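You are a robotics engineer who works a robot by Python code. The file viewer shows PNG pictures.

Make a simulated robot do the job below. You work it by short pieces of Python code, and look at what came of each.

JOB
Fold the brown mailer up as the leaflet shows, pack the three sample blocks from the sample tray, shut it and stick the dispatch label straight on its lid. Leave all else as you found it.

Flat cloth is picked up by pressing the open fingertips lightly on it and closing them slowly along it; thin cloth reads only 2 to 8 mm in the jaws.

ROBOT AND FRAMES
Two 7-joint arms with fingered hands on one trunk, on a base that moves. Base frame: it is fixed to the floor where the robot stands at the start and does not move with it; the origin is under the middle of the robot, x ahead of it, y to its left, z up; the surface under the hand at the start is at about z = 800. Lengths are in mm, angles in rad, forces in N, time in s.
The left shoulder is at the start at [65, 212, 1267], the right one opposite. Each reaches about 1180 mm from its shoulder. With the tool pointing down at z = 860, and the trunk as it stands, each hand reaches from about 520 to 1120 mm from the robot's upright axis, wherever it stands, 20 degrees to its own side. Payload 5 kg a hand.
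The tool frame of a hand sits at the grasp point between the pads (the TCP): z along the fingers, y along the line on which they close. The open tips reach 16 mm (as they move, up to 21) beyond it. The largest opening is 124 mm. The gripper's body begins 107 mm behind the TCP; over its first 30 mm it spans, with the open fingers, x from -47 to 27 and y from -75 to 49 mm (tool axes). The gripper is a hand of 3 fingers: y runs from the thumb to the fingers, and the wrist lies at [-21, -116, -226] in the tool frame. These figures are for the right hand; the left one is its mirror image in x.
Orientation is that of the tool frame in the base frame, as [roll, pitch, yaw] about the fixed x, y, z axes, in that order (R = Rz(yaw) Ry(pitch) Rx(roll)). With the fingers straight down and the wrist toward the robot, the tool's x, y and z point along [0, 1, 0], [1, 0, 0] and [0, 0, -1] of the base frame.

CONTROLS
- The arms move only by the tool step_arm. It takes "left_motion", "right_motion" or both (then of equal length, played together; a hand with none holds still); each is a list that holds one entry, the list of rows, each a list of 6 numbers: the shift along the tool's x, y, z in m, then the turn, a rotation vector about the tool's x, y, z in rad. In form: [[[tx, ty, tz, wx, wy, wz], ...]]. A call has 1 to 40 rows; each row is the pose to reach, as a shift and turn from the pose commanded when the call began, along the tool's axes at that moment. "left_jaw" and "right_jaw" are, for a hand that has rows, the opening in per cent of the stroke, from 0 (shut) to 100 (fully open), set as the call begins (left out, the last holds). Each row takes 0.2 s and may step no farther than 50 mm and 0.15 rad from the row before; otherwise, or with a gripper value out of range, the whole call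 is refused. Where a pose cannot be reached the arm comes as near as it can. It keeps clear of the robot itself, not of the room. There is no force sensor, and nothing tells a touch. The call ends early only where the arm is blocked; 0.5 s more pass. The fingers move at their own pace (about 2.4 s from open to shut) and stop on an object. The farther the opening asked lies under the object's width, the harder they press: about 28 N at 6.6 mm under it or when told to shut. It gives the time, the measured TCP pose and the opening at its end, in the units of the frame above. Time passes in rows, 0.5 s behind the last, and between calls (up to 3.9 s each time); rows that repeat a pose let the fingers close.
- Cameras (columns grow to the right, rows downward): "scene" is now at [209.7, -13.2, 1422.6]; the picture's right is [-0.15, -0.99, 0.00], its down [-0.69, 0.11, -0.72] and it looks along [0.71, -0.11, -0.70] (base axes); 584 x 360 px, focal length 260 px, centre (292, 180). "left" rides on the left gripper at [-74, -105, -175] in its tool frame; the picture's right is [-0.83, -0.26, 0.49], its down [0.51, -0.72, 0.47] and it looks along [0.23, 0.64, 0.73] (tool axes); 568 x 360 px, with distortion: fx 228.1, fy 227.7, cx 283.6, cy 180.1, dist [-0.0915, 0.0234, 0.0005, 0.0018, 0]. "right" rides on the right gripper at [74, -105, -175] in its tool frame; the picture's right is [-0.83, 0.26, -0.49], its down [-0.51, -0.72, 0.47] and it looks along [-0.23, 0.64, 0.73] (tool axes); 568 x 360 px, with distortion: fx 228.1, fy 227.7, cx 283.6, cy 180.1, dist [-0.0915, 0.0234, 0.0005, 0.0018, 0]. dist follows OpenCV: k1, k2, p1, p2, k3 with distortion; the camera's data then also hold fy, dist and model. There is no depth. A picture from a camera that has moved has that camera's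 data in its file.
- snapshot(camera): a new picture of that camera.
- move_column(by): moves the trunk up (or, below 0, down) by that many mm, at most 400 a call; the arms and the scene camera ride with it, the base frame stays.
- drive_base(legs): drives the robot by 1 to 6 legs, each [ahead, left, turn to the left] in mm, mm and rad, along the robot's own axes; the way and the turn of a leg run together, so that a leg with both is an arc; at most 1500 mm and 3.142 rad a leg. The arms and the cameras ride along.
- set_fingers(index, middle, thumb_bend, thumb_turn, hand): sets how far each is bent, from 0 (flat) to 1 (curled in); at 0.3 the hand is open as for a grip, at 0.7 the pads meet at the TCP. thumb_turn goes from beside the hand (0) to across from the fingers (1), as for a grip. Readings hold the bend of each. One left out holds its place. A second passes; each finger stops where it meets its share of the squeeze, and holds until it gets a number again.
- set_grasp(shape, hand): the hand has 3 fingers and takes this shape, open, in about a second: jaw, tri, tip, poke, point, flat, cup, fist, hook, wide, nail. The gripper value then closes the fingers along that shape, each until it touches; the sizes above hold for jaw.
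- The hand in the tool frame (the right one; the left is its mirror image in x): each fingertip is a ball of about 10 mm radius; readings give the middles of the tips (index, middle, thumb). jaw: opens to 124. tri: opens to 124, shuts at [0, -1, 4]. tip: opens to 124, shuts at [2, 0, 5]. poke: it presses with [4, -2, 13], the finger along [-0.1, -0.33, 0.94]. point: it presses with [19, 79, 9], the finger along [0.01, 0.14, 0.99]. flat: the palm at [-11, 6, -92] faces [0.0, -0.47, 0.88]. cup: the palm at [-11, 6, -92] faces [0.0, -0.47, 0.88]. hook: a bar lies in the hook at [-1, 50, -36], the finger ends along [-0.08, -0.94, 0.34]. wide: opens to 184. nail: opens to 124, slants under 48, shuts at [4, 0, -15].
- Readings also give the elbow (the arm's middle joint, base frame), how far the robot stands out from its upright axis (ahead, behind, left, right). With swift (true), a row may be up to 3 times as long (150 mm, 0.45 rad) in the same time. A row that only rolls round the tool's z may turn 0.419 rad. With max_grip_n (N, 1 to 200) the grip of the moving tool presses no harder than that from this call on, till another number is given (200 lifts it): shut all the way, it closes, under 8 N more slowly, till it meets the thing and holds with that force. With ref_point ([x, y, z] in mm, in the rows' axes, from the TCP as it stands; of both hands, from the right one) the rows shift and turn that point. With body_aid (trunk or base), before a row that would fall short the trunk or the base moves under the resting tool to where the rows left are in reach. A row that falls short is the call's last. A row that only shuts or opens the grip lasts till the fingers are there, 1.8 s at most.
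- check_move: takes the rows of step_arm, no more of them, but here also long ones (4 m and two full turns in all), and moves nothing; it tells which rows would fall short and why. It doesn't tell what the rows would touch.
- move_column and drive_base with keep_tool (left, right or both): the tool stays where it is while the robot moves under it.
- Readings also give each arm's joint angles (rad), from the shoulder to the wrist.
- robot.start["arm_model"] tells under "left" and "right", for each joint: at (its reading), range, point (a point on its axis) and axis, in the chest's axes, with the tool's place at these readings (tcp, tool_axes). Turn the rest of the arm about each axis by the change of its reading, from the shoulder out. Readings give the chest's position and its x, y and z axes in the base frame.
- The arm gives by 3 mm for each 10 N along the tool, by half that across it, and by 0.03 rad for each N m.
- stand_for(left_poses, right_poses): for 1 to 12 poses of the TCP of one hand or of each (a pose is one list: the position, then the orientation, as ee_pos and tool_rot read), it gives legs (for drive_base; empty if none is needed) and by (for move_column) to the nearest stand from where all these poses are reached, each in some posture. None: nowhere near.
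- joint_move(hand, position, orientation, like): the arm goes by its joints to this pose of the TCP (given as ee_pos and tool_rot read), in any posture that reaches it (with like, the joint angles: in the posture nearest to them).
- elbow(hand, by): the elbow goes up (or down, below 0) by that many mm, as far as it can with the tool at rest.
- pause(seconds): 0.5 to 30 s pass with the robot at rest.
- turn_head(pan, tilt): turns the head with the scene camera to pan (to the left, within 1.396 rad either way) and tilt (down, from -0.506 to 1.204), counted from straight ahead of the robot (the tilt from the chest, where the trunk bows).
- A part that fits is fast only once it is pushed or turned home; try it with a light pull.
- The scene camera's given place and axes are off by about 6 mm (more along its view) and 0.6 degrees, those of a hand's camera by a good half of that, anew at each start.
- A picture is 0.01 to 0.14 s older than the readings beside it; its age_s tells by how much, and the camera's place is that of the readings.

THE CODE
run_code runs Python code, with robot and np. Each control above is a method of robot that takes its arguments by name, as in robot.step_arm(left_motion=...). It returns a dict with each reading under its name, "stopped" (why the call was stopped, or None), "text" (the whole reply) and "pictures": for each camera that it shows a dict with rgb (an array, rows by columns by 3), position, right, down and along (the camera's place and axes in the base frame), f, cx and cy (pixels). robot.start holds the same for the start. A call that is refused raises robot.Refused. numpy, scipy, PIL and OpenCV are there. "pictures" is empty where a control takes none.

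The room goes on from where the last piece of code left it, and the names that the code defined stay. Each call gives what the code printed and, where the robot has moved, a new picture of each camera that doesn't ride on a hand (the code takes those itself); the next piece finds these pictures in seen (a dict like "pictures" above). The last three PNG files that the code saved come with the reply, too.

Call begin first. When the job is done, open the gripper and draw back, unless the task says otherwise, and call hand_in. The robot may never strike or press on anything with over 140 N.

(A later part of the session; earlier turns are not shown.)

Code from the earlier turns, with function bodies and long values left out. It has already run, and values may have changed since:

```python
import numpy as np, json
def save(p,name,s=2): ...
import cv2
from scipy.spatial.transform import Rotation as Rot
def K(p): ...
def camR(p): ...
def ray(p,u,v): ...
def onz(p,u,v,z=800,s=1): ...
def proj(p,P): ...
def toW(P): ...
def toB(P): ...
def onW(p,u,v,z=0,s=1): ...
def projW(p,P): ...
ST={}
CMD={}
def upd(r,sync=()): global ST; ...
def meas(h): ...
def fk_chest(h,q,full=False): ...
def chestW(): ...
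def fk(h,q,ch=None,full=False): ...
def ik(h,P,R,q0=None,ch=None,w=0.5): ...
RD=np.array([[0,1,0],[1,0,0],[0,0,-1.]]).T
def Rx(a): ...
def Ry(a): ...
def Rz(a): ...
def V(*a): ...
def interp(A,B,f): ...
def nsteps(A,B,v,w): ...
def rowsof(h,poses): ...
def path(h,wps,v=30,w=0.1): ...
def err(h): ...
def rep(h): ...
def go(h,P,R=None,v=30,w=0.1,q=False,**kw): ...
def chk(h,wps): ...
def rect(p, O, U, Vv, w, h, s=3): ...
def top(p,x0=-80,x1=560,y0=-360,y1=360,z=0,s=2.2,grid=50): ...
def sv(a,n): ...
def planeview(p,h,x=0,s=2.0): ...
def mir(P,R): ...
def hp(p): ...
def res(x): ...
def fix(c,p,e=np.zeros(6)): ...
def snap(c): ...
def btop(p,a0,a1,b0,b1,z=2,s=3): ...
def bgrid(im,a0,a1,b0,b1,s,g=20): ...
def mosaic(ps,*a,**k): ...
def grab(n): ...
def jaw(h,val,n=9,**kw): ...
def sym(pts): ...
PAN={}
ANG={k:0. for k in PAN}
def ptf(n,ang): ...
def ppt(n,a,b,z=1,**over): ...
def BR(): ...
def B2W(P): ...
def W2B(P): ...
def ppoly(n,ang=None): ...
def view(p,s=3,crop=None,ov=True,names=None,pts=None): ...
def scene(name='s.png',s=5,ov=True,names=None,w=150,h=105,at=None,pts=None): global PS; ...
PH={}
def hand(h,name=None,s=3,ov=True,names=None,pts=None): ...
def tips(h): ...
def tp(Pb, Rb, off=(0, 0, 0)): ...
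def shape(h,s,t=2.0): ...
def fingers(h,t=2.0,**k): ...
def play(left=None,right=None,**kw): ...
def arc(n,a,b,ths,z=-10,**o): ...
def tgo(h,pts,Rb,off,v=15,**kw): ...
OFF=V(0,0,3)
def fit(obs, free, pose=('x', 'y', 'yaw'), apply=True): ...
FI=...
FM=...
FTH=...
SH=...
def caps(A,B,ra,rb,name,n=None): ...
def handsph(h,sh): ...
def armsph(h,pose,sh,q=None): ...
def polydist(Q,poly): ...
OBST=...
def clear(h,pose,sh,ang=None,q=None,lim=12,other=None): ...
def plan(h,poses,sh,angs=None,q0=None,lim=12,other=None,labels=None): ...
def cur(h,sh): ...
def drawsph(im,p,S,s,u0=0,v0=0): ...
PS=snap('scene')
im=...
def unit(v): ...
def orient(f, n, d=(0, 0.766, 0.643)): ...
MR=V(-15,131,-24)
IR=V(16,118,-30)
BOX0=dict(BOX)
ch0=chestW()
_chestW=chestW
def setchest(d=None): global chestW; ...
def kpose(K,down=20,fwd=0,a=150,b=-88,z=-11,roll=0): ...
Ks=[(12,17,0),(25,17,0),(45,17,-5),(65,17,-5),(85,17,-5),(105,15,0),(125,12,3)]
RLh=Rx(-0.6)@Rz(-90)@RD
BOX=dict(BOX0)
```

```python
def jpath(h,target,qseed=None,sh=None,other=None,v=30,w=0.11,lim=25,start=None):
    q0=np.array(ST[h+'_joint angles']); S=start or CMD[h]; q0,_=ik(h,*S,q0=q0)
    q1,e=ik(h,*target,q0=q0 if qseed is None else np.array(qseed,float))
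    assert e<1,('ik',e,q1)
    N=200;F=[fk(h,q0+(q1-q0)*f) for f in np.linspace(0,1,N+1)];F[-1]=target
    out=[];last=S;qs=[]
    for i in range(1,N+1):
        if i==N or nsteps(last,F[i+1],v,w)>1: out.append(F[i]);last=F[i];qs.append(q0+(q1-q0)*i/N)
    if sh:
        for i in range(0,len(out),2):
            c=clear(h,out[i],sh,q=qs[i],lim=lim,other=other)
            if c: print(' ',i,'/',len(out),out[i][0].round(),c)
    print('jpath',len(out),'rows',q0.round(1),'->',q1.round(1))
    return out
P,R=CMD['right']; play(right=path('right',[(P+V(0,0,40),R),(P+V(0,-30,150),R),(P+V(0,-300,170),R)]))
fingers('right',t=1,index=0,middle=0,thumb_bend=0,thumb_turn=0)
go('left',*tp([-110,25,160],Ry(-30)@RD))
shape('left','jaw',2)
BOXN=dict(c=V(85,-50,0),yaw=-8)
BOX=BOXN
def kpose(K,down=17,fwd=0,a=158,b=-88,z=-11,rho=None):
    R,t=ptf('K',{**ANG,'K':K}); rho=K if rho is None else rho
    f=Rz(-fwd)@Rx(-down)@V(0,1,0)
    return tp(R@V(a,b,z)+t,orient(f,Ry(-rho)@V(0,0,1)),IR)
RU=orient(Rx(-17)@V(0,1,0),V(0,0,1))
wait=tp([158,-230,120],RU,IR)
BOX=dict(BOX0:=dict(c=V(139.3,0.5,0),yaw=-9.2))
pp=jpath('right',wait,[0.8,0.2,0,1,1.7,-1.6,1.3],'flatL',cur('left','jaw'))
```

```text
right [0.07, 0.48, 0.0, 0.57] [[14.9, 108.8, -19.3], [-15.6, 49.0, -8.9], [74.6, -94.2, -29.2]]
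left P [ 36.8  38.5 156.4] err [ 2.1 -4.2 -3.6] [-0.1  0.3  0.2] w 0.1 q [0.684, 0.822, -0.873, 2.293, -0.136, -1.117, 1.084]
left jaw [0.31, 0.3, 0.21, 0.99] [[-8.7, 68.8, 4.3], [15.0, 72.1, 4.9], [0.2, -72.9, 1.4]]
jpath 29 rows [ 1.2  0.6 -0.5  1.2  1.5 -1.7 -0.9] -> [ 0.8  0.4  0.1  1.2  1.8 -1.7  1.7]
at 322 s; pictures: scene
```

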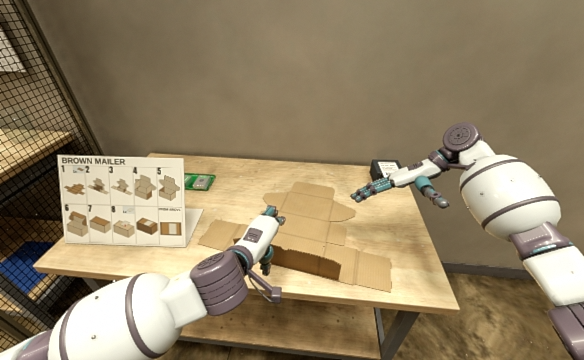

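```python
def trim(h,g=0.8):
    P,R=CMD[h]; e=err(h); CMD[h]=(P+g*e[0],Rot.from_rotvec(np.radians(e[1])*g).as_matrix()@R); play(**{h:[(P,R)]})
play(right=pp); rep('right'); print(ST['right_bend'],ST['right_fingertips'])
CMD['left']=(CMD['left'][0]+V(1.8,-2.7,-2.1),CMD['left'][1])
CMD['right']=(CMD['right'][0]+V(0,-2,0),CMD['right'][1])
go('left',*tp([-68,28,150],RD))
print(jaw('left',35))
go('left',*tp([-68,28,80],RD),v=15)
print(tips('left'))
scene('a.png');hand('left',s=2)
```

```text
right P [ 189.6 -337.7  235.1] err [ 1.4 -1.5 -0.2] [-0.2  0.  -0.1] w 211.2 q [0.817, 0.593, -0.229, 1.168, 2.114, -1.482, 1.651]
[0.0, 0.0, 0.0, 0.01] [[16.3, 119.3, -30.4], [-15.2, 130.7, -23.4], [132.6, -58.2, -111.1]]
left P [ 78.4  39.1 147.6] err [ 1.8  0.1 -2.4] [ 0.2  0.3 -0. ] w 117.6 q [0.993, 0.7, -0.88, 2.049, 0.541, -1.447, 0.826]
41.8
left P [78.9 41.5 80.6] err [2.2 2.5 0.6] [ 0.1  0.2 -0. ] w 41.7 q [0.92, 0.696, -0.918, 1.983, 0.459, -1.332, 0.829]
[[-35.   22.9  76.1]
 [-35.2  45.8  75.3]
 [-98.   31.2  76.5]]
at 335 s; pictures: scene, a.png, left.png
```

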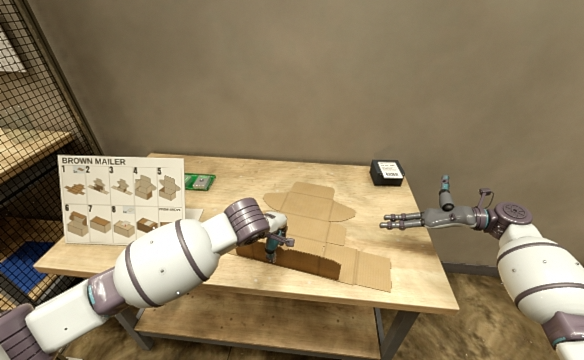

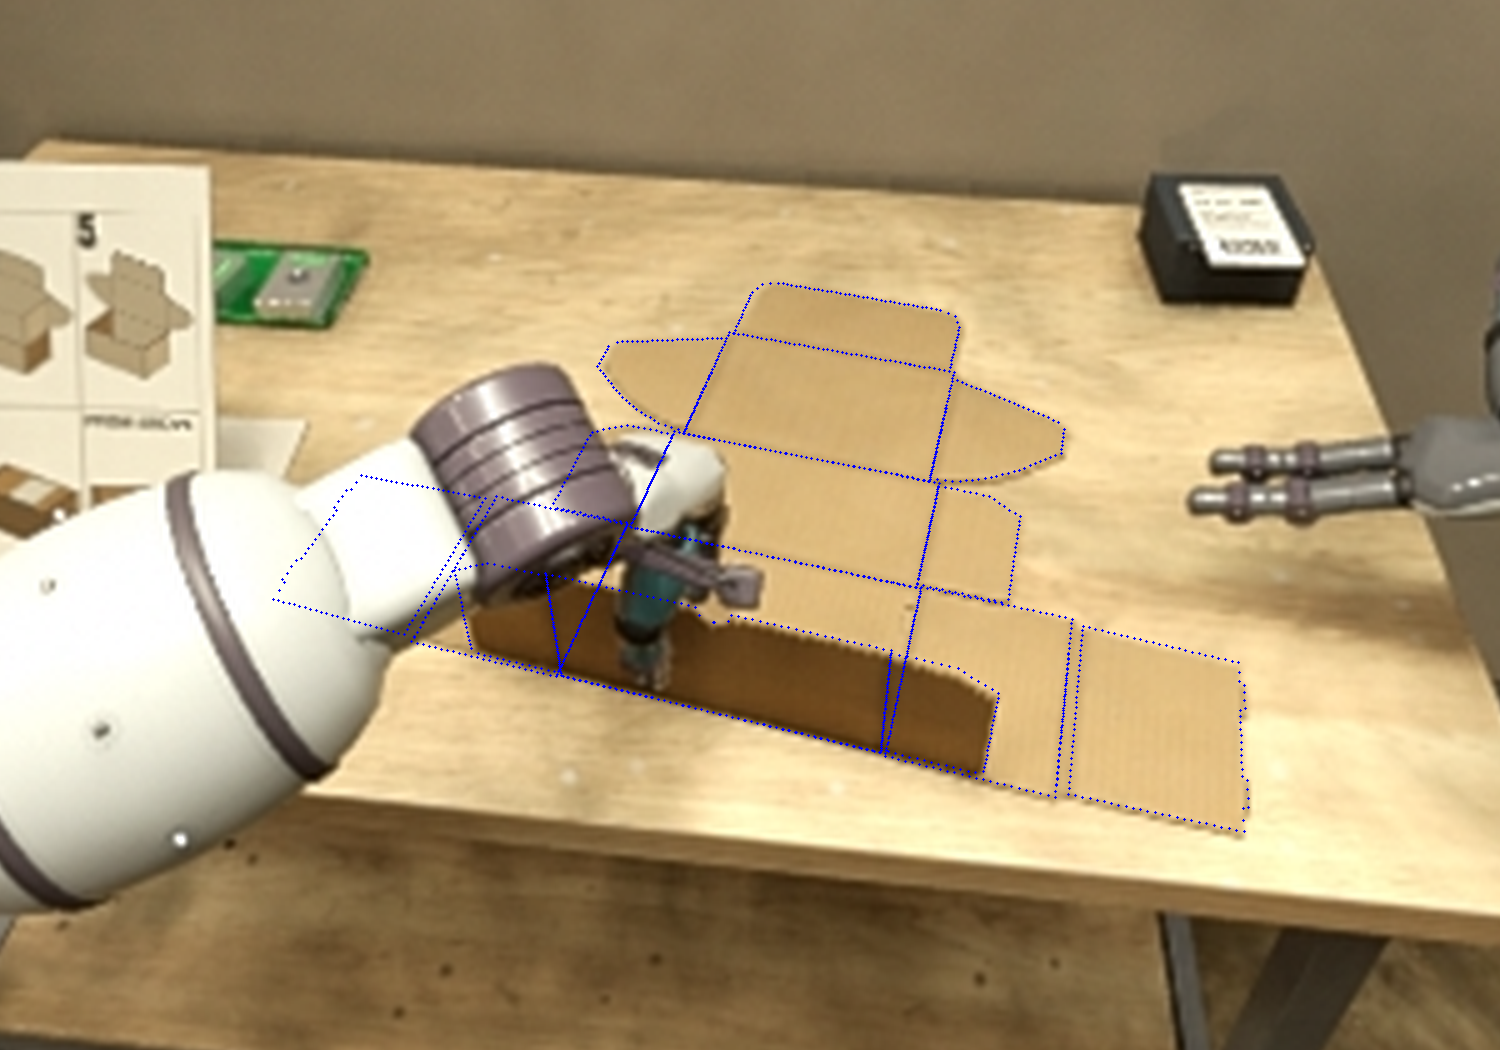

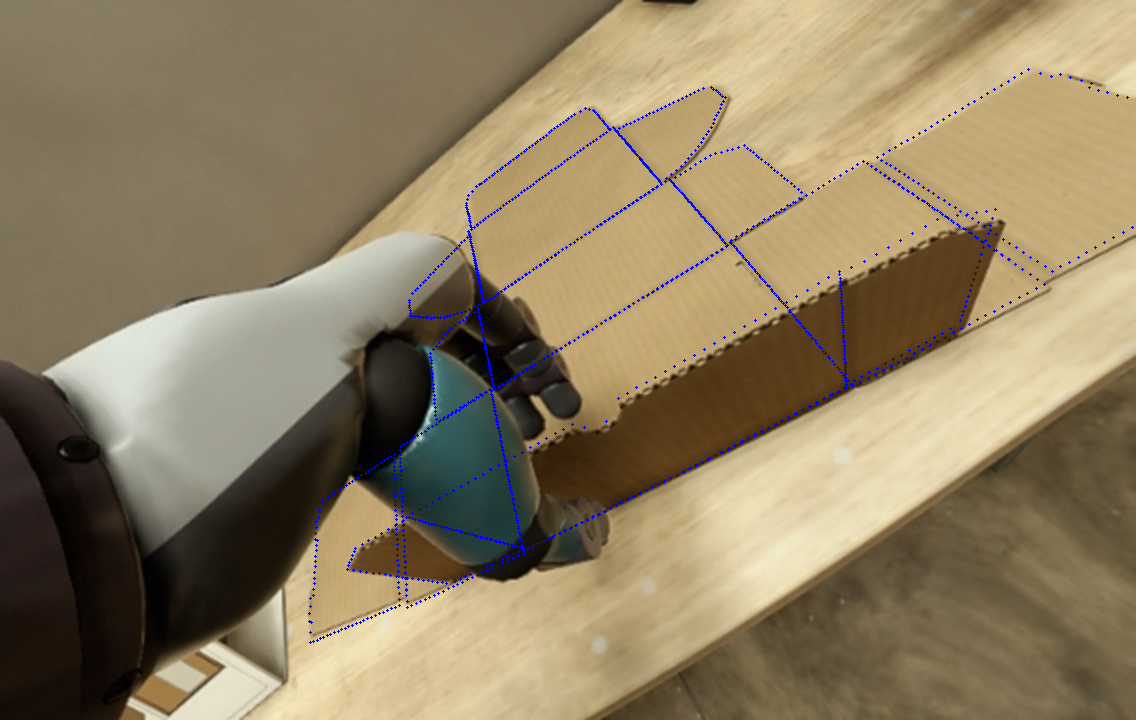

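```python
print(jaw('left',0,n=12,max_grip_n=12),tips('left'))
P,R=CMD['left']
go('left',P+V(0,0,6),R,v=6)
P1=P+V(-50,-50,6)
go('left',P1,Rz(1)@R,v=8)
BOX['c']=BOX['c']+V(-50,-50,0);BOX['yaw']+=1
scene('a.png')
Rup=Rz(BOX['yaw'])@Ry(10)@Rz(-BOX['yaw'])@CMD['left'][1]
go('left',P1+V(22,-3,88),Rup,v=8)
print(ST['left_grip_width'])
scene('b.png',ov=False);hand('right',s=2,ov=False)
```

```text
0.0 [[-61.1  22.3  74.6]
 [-59.2  45.4  78.1]
 [-79.1  30.6  76.8]]
left P [78.6 40.9 85.8] err [ 1.9  1.9 -0.2] [0.1 0.1 0.2] w 0.0 q [0.925, 0.696, -0.913, 1.99, 0.466, -1.342, 0.831]
left P [ 25.5 -12.2  85.2] err [-1.1 -1.2 -0.8] [ 0.1  0.  -0.3] w 0.0 q [0.892, 0.637, -0.962, 2.096, 0.36, -1.457, 0.93]
left P [ 48.5 -14.3 173. ] err [-0.1 -0.3 -1. ] [0.2 0.1 0. ] w 0.0 q [1.068, 0.559, -0.881, 2.023, 0.644, -1.7, 0.86]
0.0
at 345 s; pictures: scene, a.png, b.png, right.png
```

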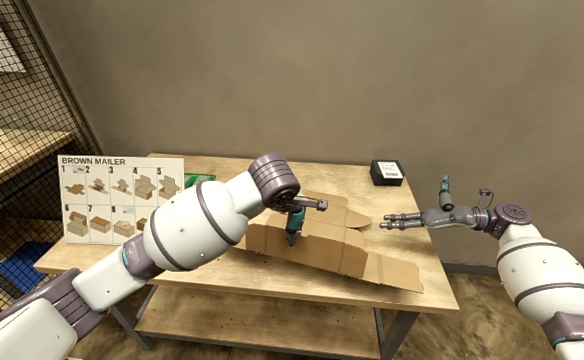

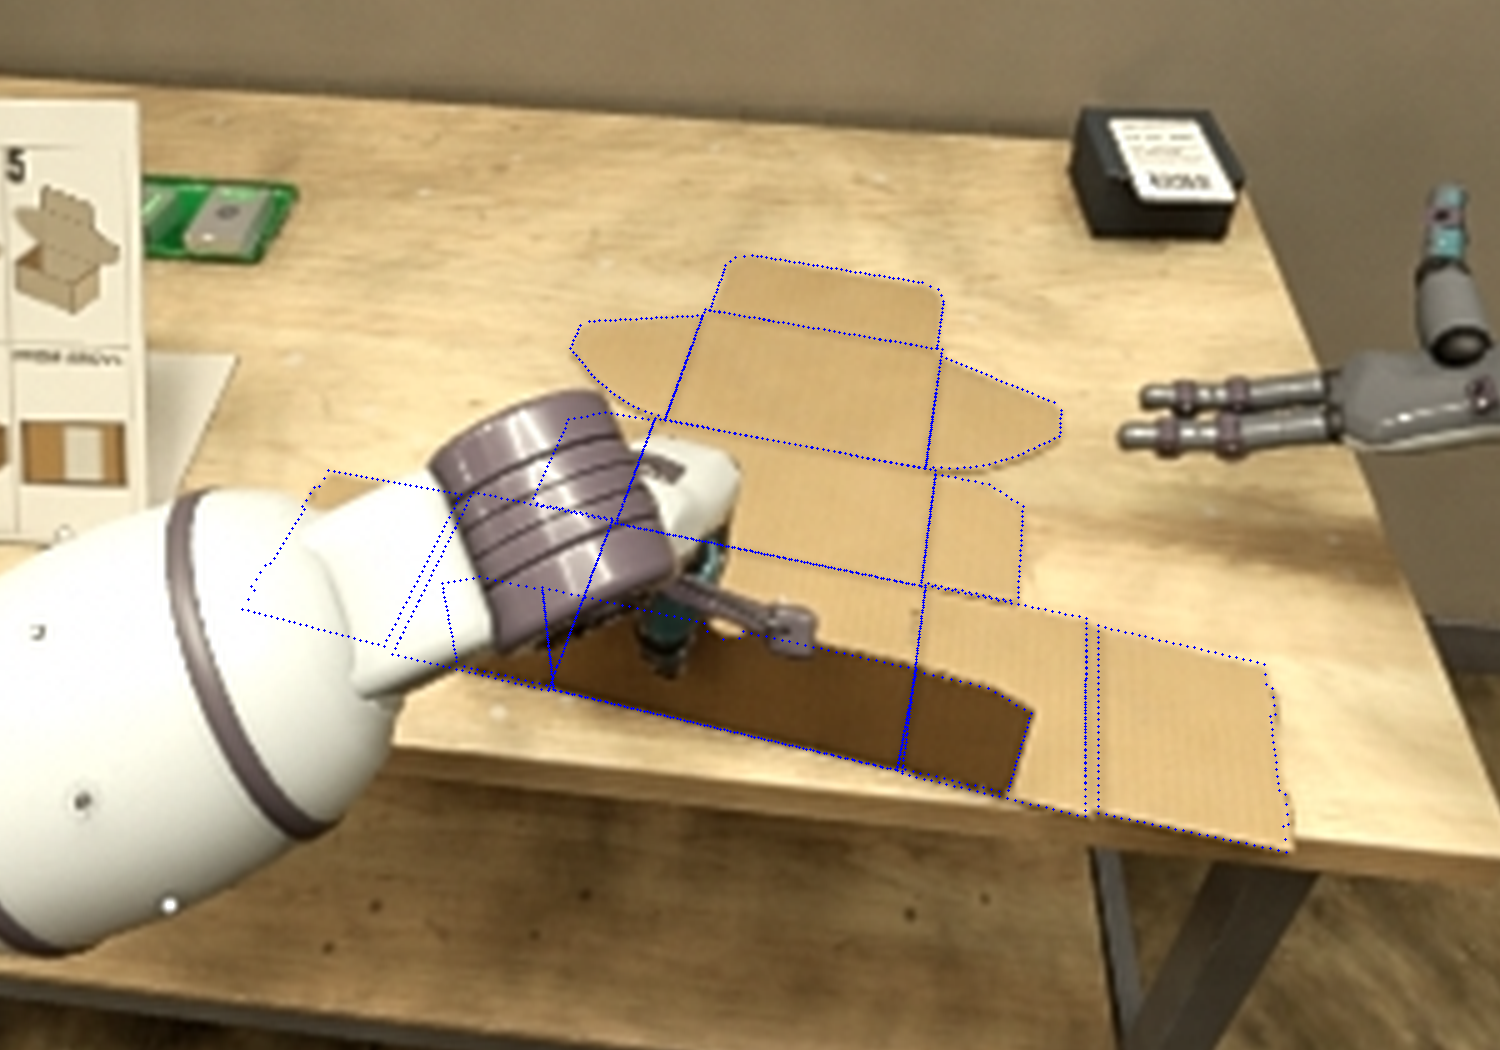

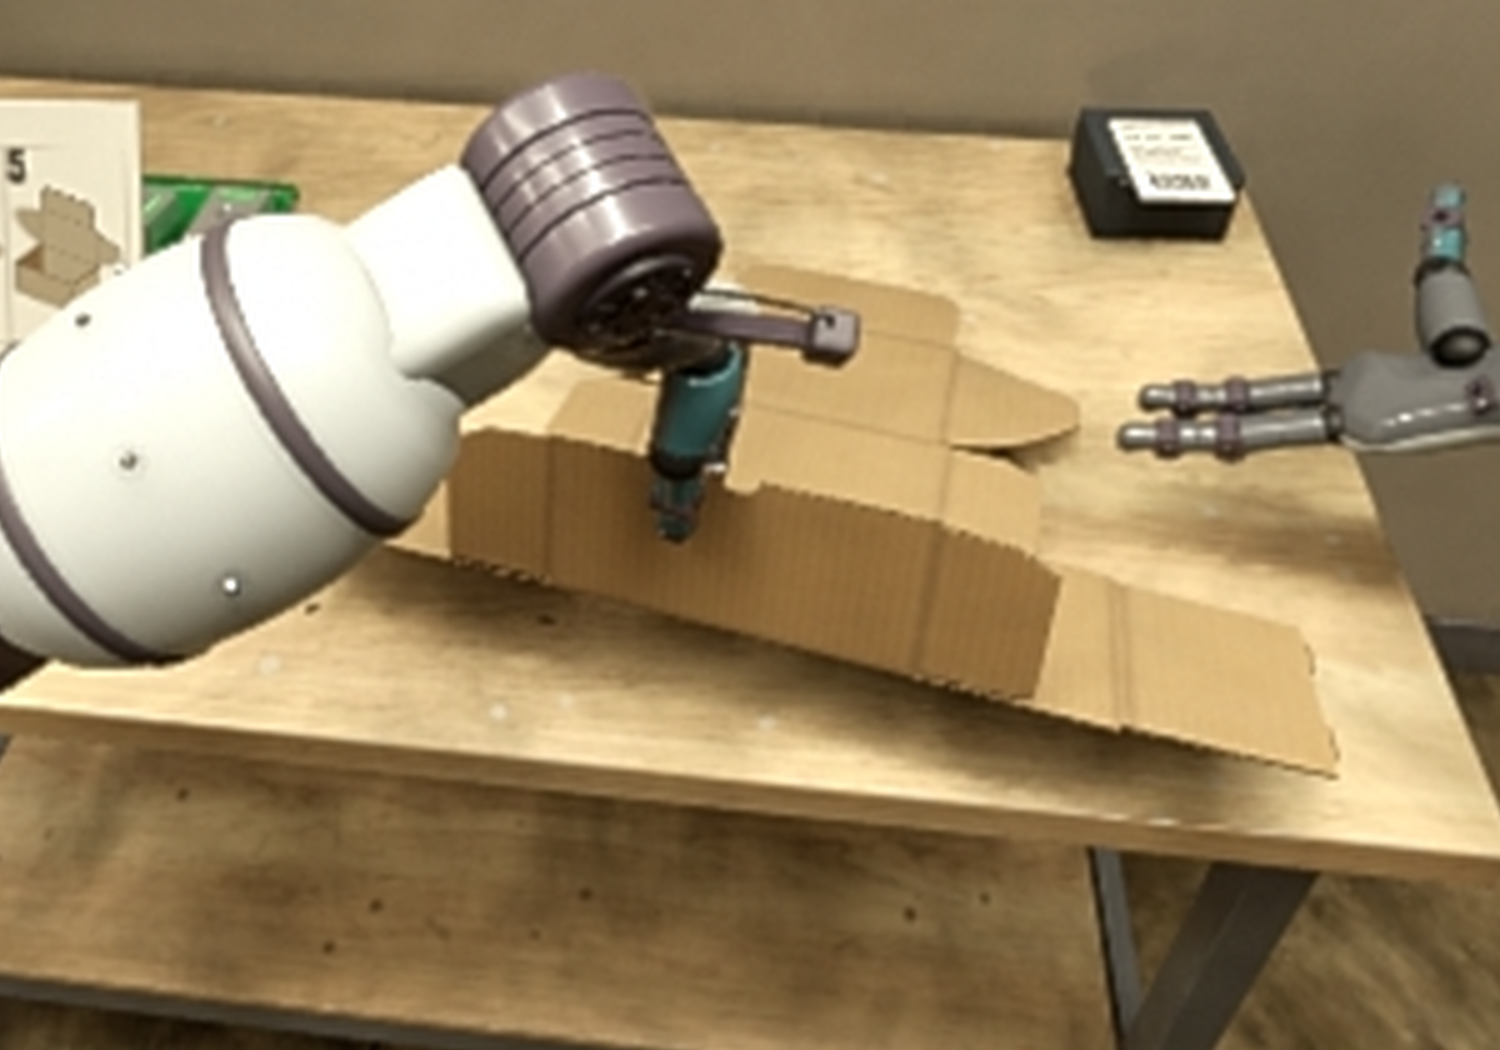

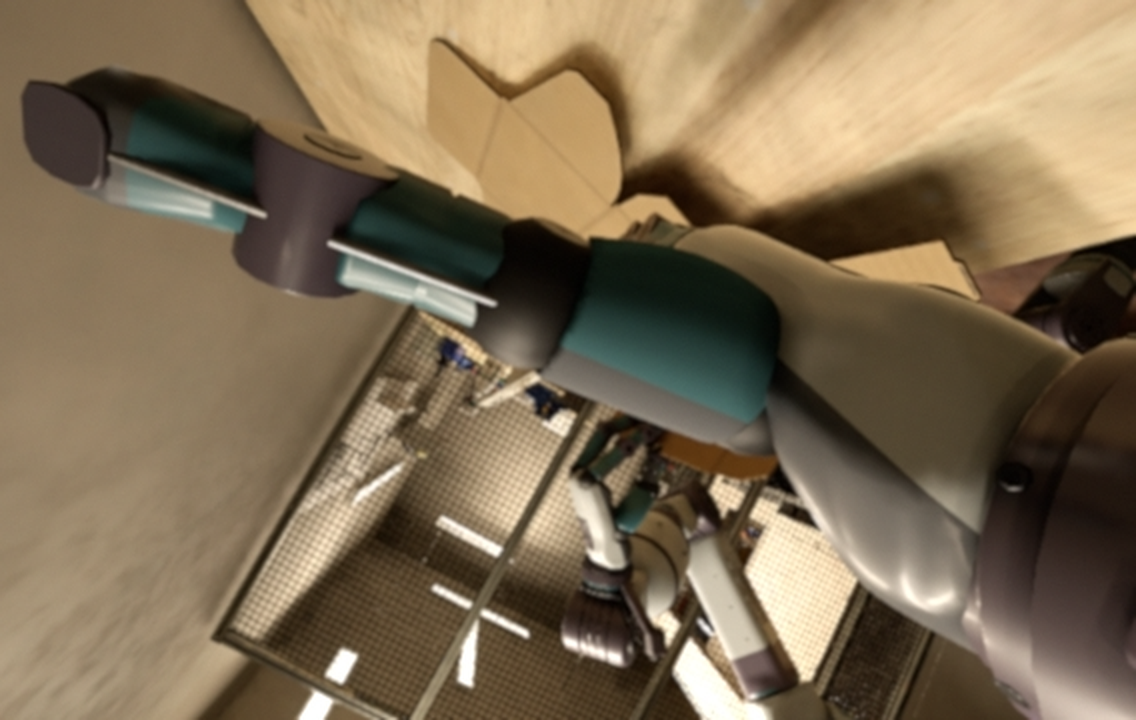

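```python
BOXF=dict(BOX);ANGF=dict(ANG)
BOX['pitch']=10;BOX['c']=BOX['c']+V(5,0,75)
fit([(PS,None,[('F',-169,-105,941,520),('F',-66.5,-105,918,677),('eFr',-152,-167.5,1062,575),('F',-169,-11,762,482),('F',-169,105,555,436),('F',-66.5,105,549,582),('Ir',-61,-319,1338,776),('Ir',61,-319,1300,628),('K',170,-100,948,445),('Wr',227,-191,1077,425),('L',300,-97,957,350),('Sr',-68,-211,1120,732)]),
     (PH['right'],2,[('L',300,-96,510,99),('Wr',172,-97.5,616,203),('Ir',61,-319,943,241)])],['F','K','L','Sr'],pose=('x','y','z','yaw','pitch','roll'))
sv(view(PH['right'],2),'a.png')
print([B2W(ppt(*x)) for x in [('eKr',100,-167),('eKr',152,-167),('K',160,-100),('K',125,-100),('Wr',227,-191),('Ir',61,-319),('T',380,0)]])
BOXL=dict(BOX);ANGL=dict(ANG)
BOX=dict(BOXF)
ent=[tp([158,b,z],RU,IR) for b,z in [(-260,60),(-200,21),(-150,19),(-88,19)]]
BOX=dict(BOXL)
plan('right',ent,'flatL',other=cur('left','shut'))
```

```text
res px [ 0.4  0.  -0.7  0.1  0.6  0.2 -0.3 -0.4 -1.  -0.4 -0.8  0.9  1.   0.3  0.3 -0.  -1.1  1.3  0.1  1.1 -0.3  0.3  0.1 -0.2 -2.6 -0.8 -0.5  0.3  0.1
 -0. ]
BOX {'c': array([ 84.2, -51.1,  80. ]), 'yaw': np.float64(-10.0), 'pitch': np.float64(16.5), 'roll': np.float64(-0.1)} {'F': np.float64(87.0), 'K': np.float64(1.9), 'L': np.float64(5.5), 'Sr': np.float64(-0.4)}
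[array([ 150.3, -232.2,   53.7]), array([ 199.9, -241. ,   40.6]), array([ 219.1, -176.3,   38.5]), array([ 185.7, -170.4,   47.3]), array([ 268.3, -277.3,   27. ]), array([  86.6, -375.4,   62.6]), array([ 450.1, -115.4,    2.6])]
0 e0 [ 0.8  0.6 -0.2  1.   2.1 -1.6  1.5] el [-303. -535.  205.] 
1 e0 [ 0.8  0.5 -0.3  1.   2.1 -1.5  1.5] el [-295. -502.  188.] table/mid3:3 table/idx3:11
2 e0 [ 0.8  0.5 -0.3  1.   2.  -1.4  1.5] el [-291. -482.  178.] table/mid3:1 Wr/idx3:8 eKr/idx3:8 table/idx3:9 eKr/mid2:11
3 e0 [ 0.8  0.4 -0.3  1.   2.  -1.4  1.5] el [-284. -454.  169.] eKr/mid1:-9 eKr/idx1:-7 Wr/idx2:-3 K/idx2:1 table/mid3:1 L/idx2:3 eKr/palm:9 table/idx3:9 K/mid2:11
at 345 s; pictures: a.png
```

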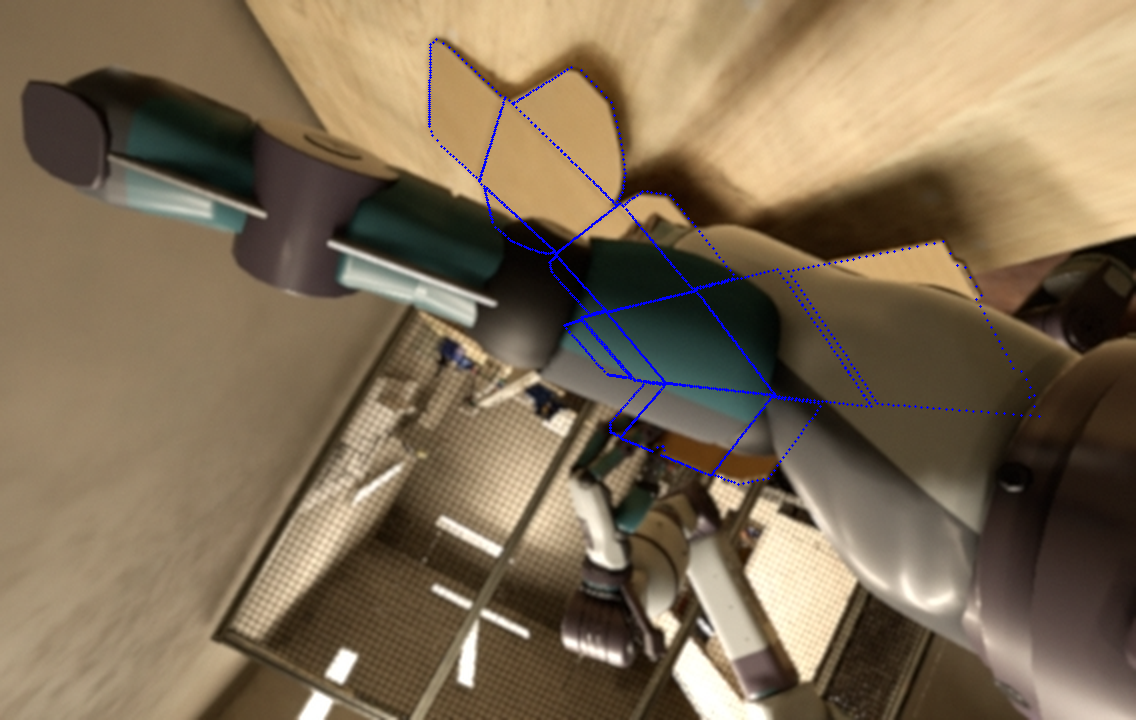

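```python
P,R=CMD['left']; go('left',P+V(8,-1,25),R,v=8)
BOX=dict(BOXF);BOX['yaw']=-9.5;ANG.update(ANGF)
go('right',*tp([152,-260,60],RU,IR))
go('right',*tp([152,-215,30],RU,IR)); trim('right'); 
tgo('right',[V(152,-200,22),V(152,-150,22)],RU,IR,v=10)
scene('a.png',ov=False)
tgo('right',[V(152,-85,22)],RU,IR,v=8)
scene('b.png',ov=False)
```

```text
left P [ 57.  -16.1 197.6] err [ 0.3 -1.1 -1.4] [0.2 0.  0. ] w 0.0 q [1.103, 0.545, -0.864, 2.016, 0.67, -1.735, 0.853]
right P [ 176.7 -368.6  178.7] err [ 2.6 -1.7  3.4] [-0.  -0.2  0.2] w 211.2 q [0.777, 0.586, -0.206, 1.065, 2.117, -1.52, 1.532]
right P [ 182.7 -322.7  145.4] err [ 1.2 -0.2  0.1] [ 0.1 -0.3  0.3] w 211.3 q [0.77, 0.527, -0.23, 1.051, 2.08, -1.478, 1.499]
right err [-0.9  0.7 -0.2] [ 0.   0.3 -0.4] tips [[151.0, -149.0, 20.0], [119.0, -137.0, 15.0], [267.0, -314.0, 125.0]]
right err [ 0.2 -0.   0.4] [ 0.   0.2 -0.3] tips [[152.0, -84.0, 25.0], [121.0, -72.0, 15.0], [268.0, -250.0, 125.0]]
at 353 s; pictures: scene, a.png, b.png
```

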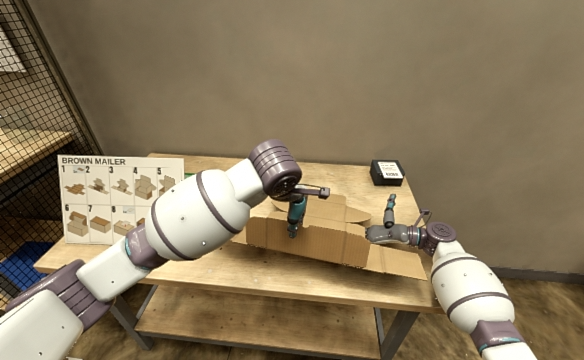

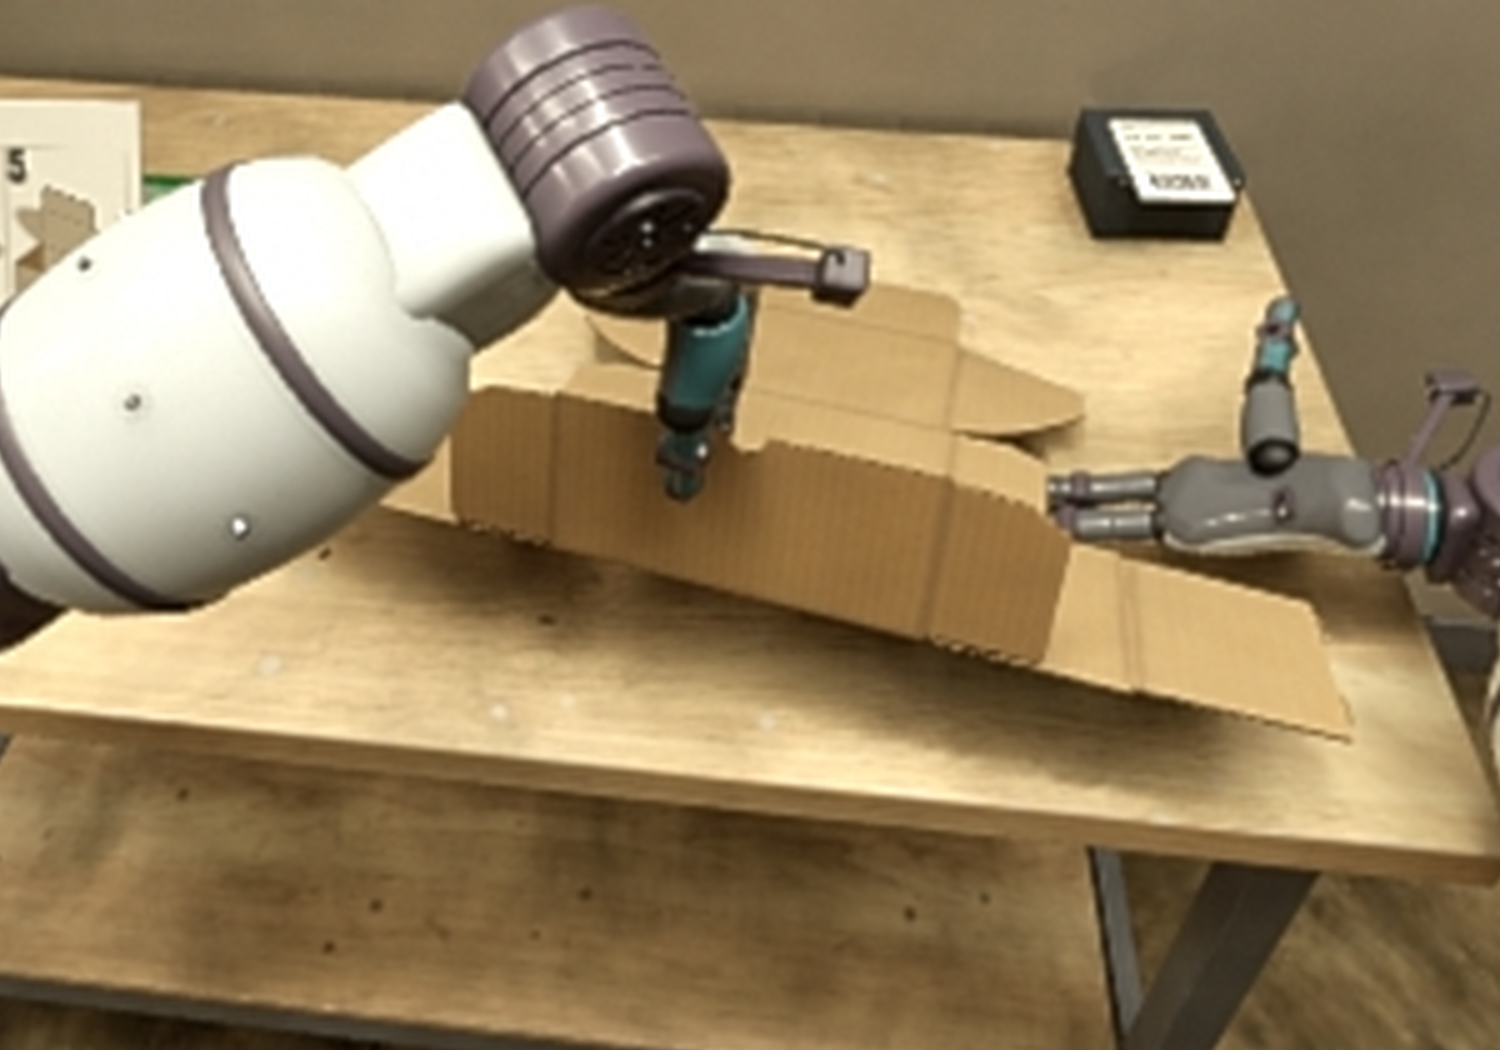

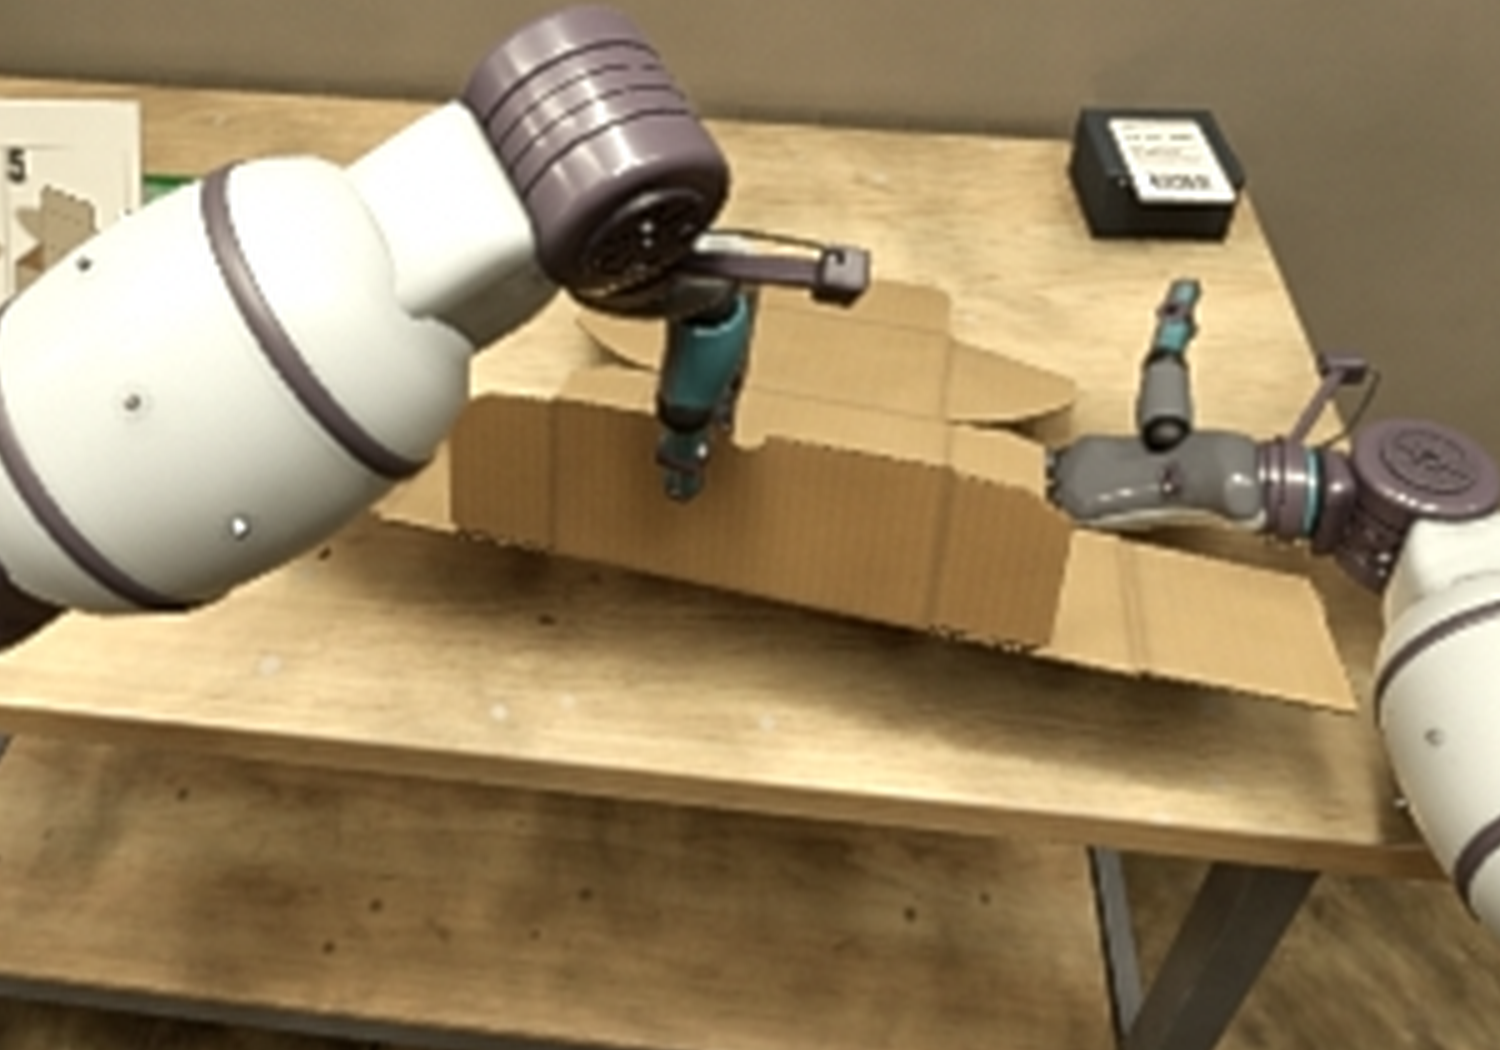

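```python
BOX['yaw']=-8
wp=[tp([-62,28,140],Ry(2)@RD),tp([-72,28,108],Ry(-5)@RD),tp([-83,28,82],Ry(-11)@RD)]
play(left=path('left',wp,v=8));rep('left')
print(jaw('left',45,n=9))
go('left',*tp([-83,28,150],Ry(-11)@RD),v=20)
scene('a.png',ov=False);hand('left',s=2,ov=False)
RLh=Rx(-0.6)@Rz(-90)@RD
for lean,a,b in [(15,12,5),(18,15,5),(15,5,5)]:
    plan('left',[tp([a,b,12],Ry(-lean)@RLh,OFF)]*2,'tip',[{'K':20},{'K':95}],labels=[(lean,a,b)]*2)
```

```text
left P [10.8 -8.9 81.9] err [-0.2  1.4 -0.1] [ 0.2  0.2 -0.4] w 0.0 q [0.799, 0.693, -0.997, 2.189, 0.115, -1.342, 1.018]
54.2
left P [ 11.4  -9.3 151.4] err [0.4 0.9 1.4] [0.2 0.2 0. ] w 54.2 q [0.873, 0.684, -0.948, 2.265, 0.213, -1.471, 0.993]
(15, 12, 5) e0 [ 0.9  0.5 -0.8  1.6  1.2 -1.2 -1.1] el [-270.  345.  199.] base/th3:-1 base/idx3:0 table/th3:1 table/idx3:2
(15, 12, 5) e0 [ 0.9  0.5 -0.8  1.6  1.2 -1.2 -1.1] el [-270.  345.  199.] base/th3:-1 base/idx3:0 table/th3:1 table/idx3:2
(18, 15, 5) e0 [ 0.9  0.5 -0.8  1.6  1.2 -1.1 -1.2] el [-273.  354.  203.] base/th3:-1 base/idx3:0 table/th3:1 table/idx3:2
(18, 15, 5) e0 [ 0.9  0.5 -0.8  1.6  1.2 -1.1 -1.2] el [-273.  354.  203.] base/th3:-1 base/idx3:0 table/th3:1 table/idx3:2
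(15, 5, 5) e0 [ 0.9  0.5 -0.8  1.6  1.2 -1.2 -1.1] el [-273.  350.  200.] base/th3:-1 base/idx3:0 table/th3:1 table/idx3:2
(15, 5, 5) e0 [ 0.9  0.5 -0.8  1.6  1.2 -1.2 -1.1] el [-273.  350.  200.] base/th3:-1 base/idx3:0 table/th3:1 table/idx3:2
at 362 s; pictures: scene, a.png, left.png
```

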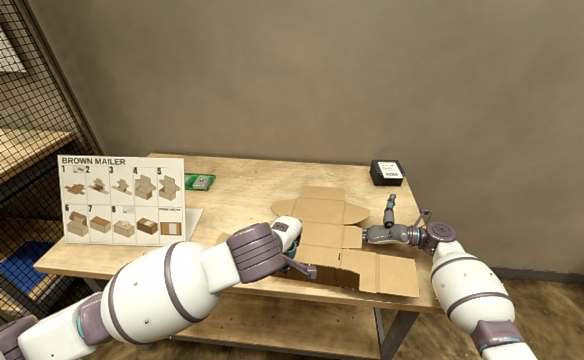

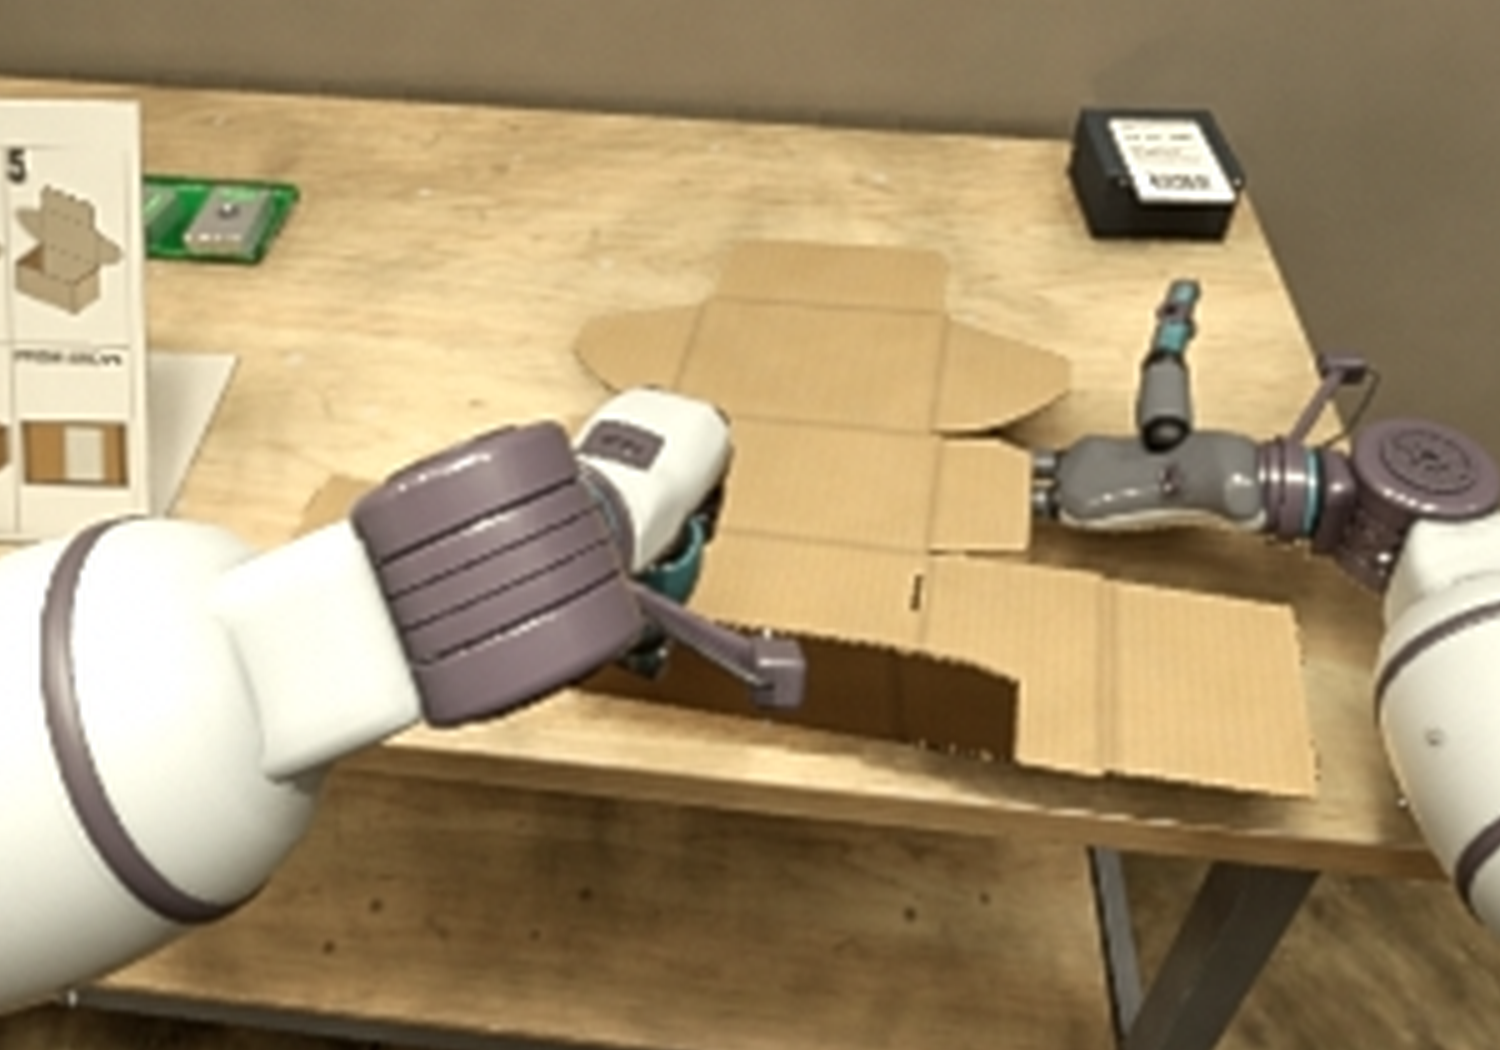

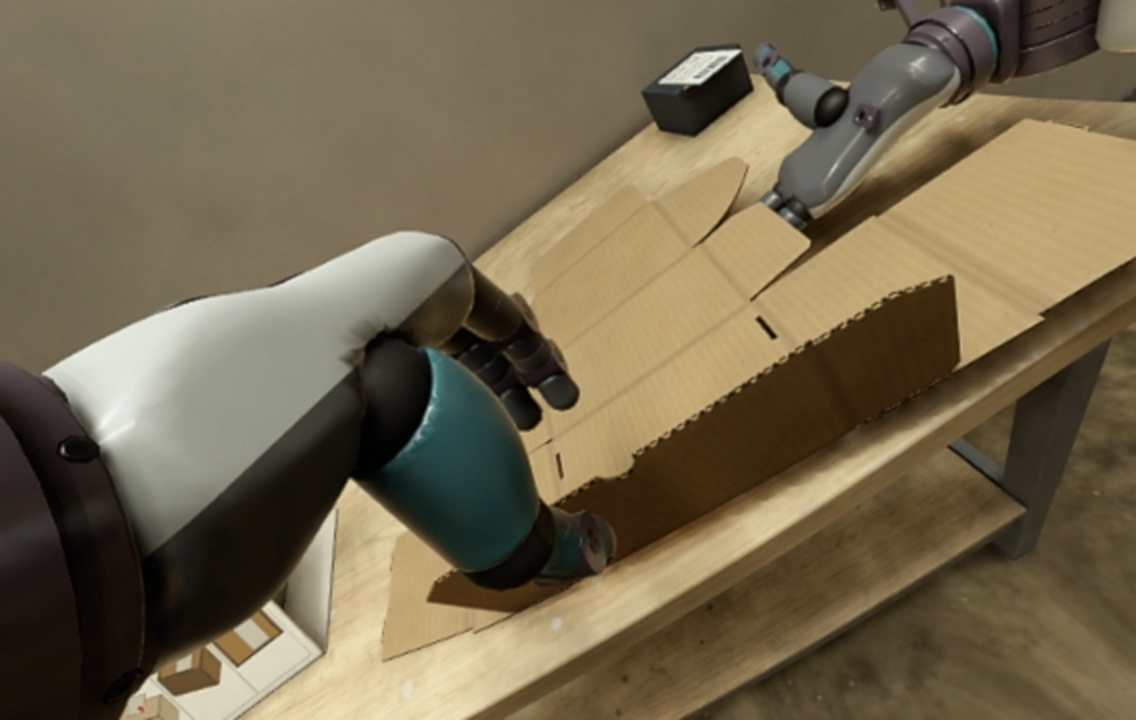

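```python
BOX['pitch']=-10;BOX['c']=BOX['c']+V(0,0,12)
fit([(PS,None,[('base',35,-102,917,592),('Ir',-61,-319,1314,795),('Ir',61,-319,1292,608),('K',170,-100,938,433),('Wr',227,-191,1068,389),('L',300,-97,946,315),('L',300,97,708,296),('Sr',-68,-211,1103,776),('eFr',-152,-167.5,1018,680),('eKr',72,-167,1028,548),('Il',61,319,332,476)]),
     (PH['left'],2,[('base',35,-102,766,327),('base',35,102,559,466),('Il',-61,319,384,659),('Sr',-68,-211,1044,319),('F',-169,-11,634,456),('eFr',-152,-167.5,953,276),('Ir',61,-319,1027,119),('eKr',72,-167,811,243)])],['F','K','L','eKr','Sl','Sr'],pose=('x','y','z','yaw','pitch','roll'))
fc=B2W([-66.5,0,0]); print(fc)
BOX=dict(c=V(*(fc+Rz(BOX['yaw'])@V(66.5,0,0))[:2],0),yaw=BOX['yaw']); print(BOX)
ANG.update(K=20,L=0,eKr=15,Sl=0,Sr=0)
go('left',*tp([-30,20,170],Ry(-5)@RD))
shape('left','tip',2.5)
Rh=Ry(-15)@RLh
pp=jpath('left',tp([10,0,140],Rh,OFF),None,'tip',cur('right','flatL'))
play(left=pp);trim('left')
go('left',*tp([10,0,45],Rh,OFF))
scene('a.png')
```

```text
res px [ 0.3  0.6  1.3  1.2  0.5  0.2 -0.1  0.   1.4  0.1  1.  -0.1  0.4  0.1 -0.3  0.2  0.8  0.8  0.1  0.5  0.2 -0.1  0.2  0.6  0.3 -0.3 -0.1  0.8 -1.4
  0.3 -1.   0.2  0.1 -0.4 -1.2 -0.4  0.1 -0.4]
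BOX {'c': array([ 84.4, -50.9,  24.9]), 'yaw': np.float64(-8.7), 'pitch': np.float64(-0.0), 'roll': np.float64(-7.3)} {'F': np.float64(82.7), 'K': np.float64(3.4), 'L': np.float64(-3.6), 'eKr': np.float64(9.9), 'Sl': np.float64(3.6), 'Sr': np.float64(-0.0)}
[ 18.7 -40.8  24.8]
{'c': array([ 84.4, -50.9,   0. ]), 'yaw': np.float64(-8.675374025321748)}
left P [ 56.4 -26.6 169.6] err [-1.3  0.  -0.4] [ 0.1  0.1 -0.3] w 54.2 q [0.995, 0.602, -0.922, 2.131, 0.389, -1.527, 0.913]
left tip [0.31, 0.93, 0.34, 0.97] [[0.3, 71.4, 3.1], [13.2, -4.6, -57.1], [0.2, -71.9, 1.7]]
jpath 16 rows [ 1.   0.6 -0.9  2.1  0.4 -1.5  0.9] -> [ 1.   0.5 -0.8  1.8  1.3 -1.3 -1. ]
left P [ 95.3 -50.5  47.4] err [ 1.8  1.7 -0.5] [ 0.1  0.1 -0. ] w 111.0 q [1.096, 0.604, -1.058, 1.648, 1.363, -1.042, -1.047]
at 373 s; pictures: scene, a.png
```

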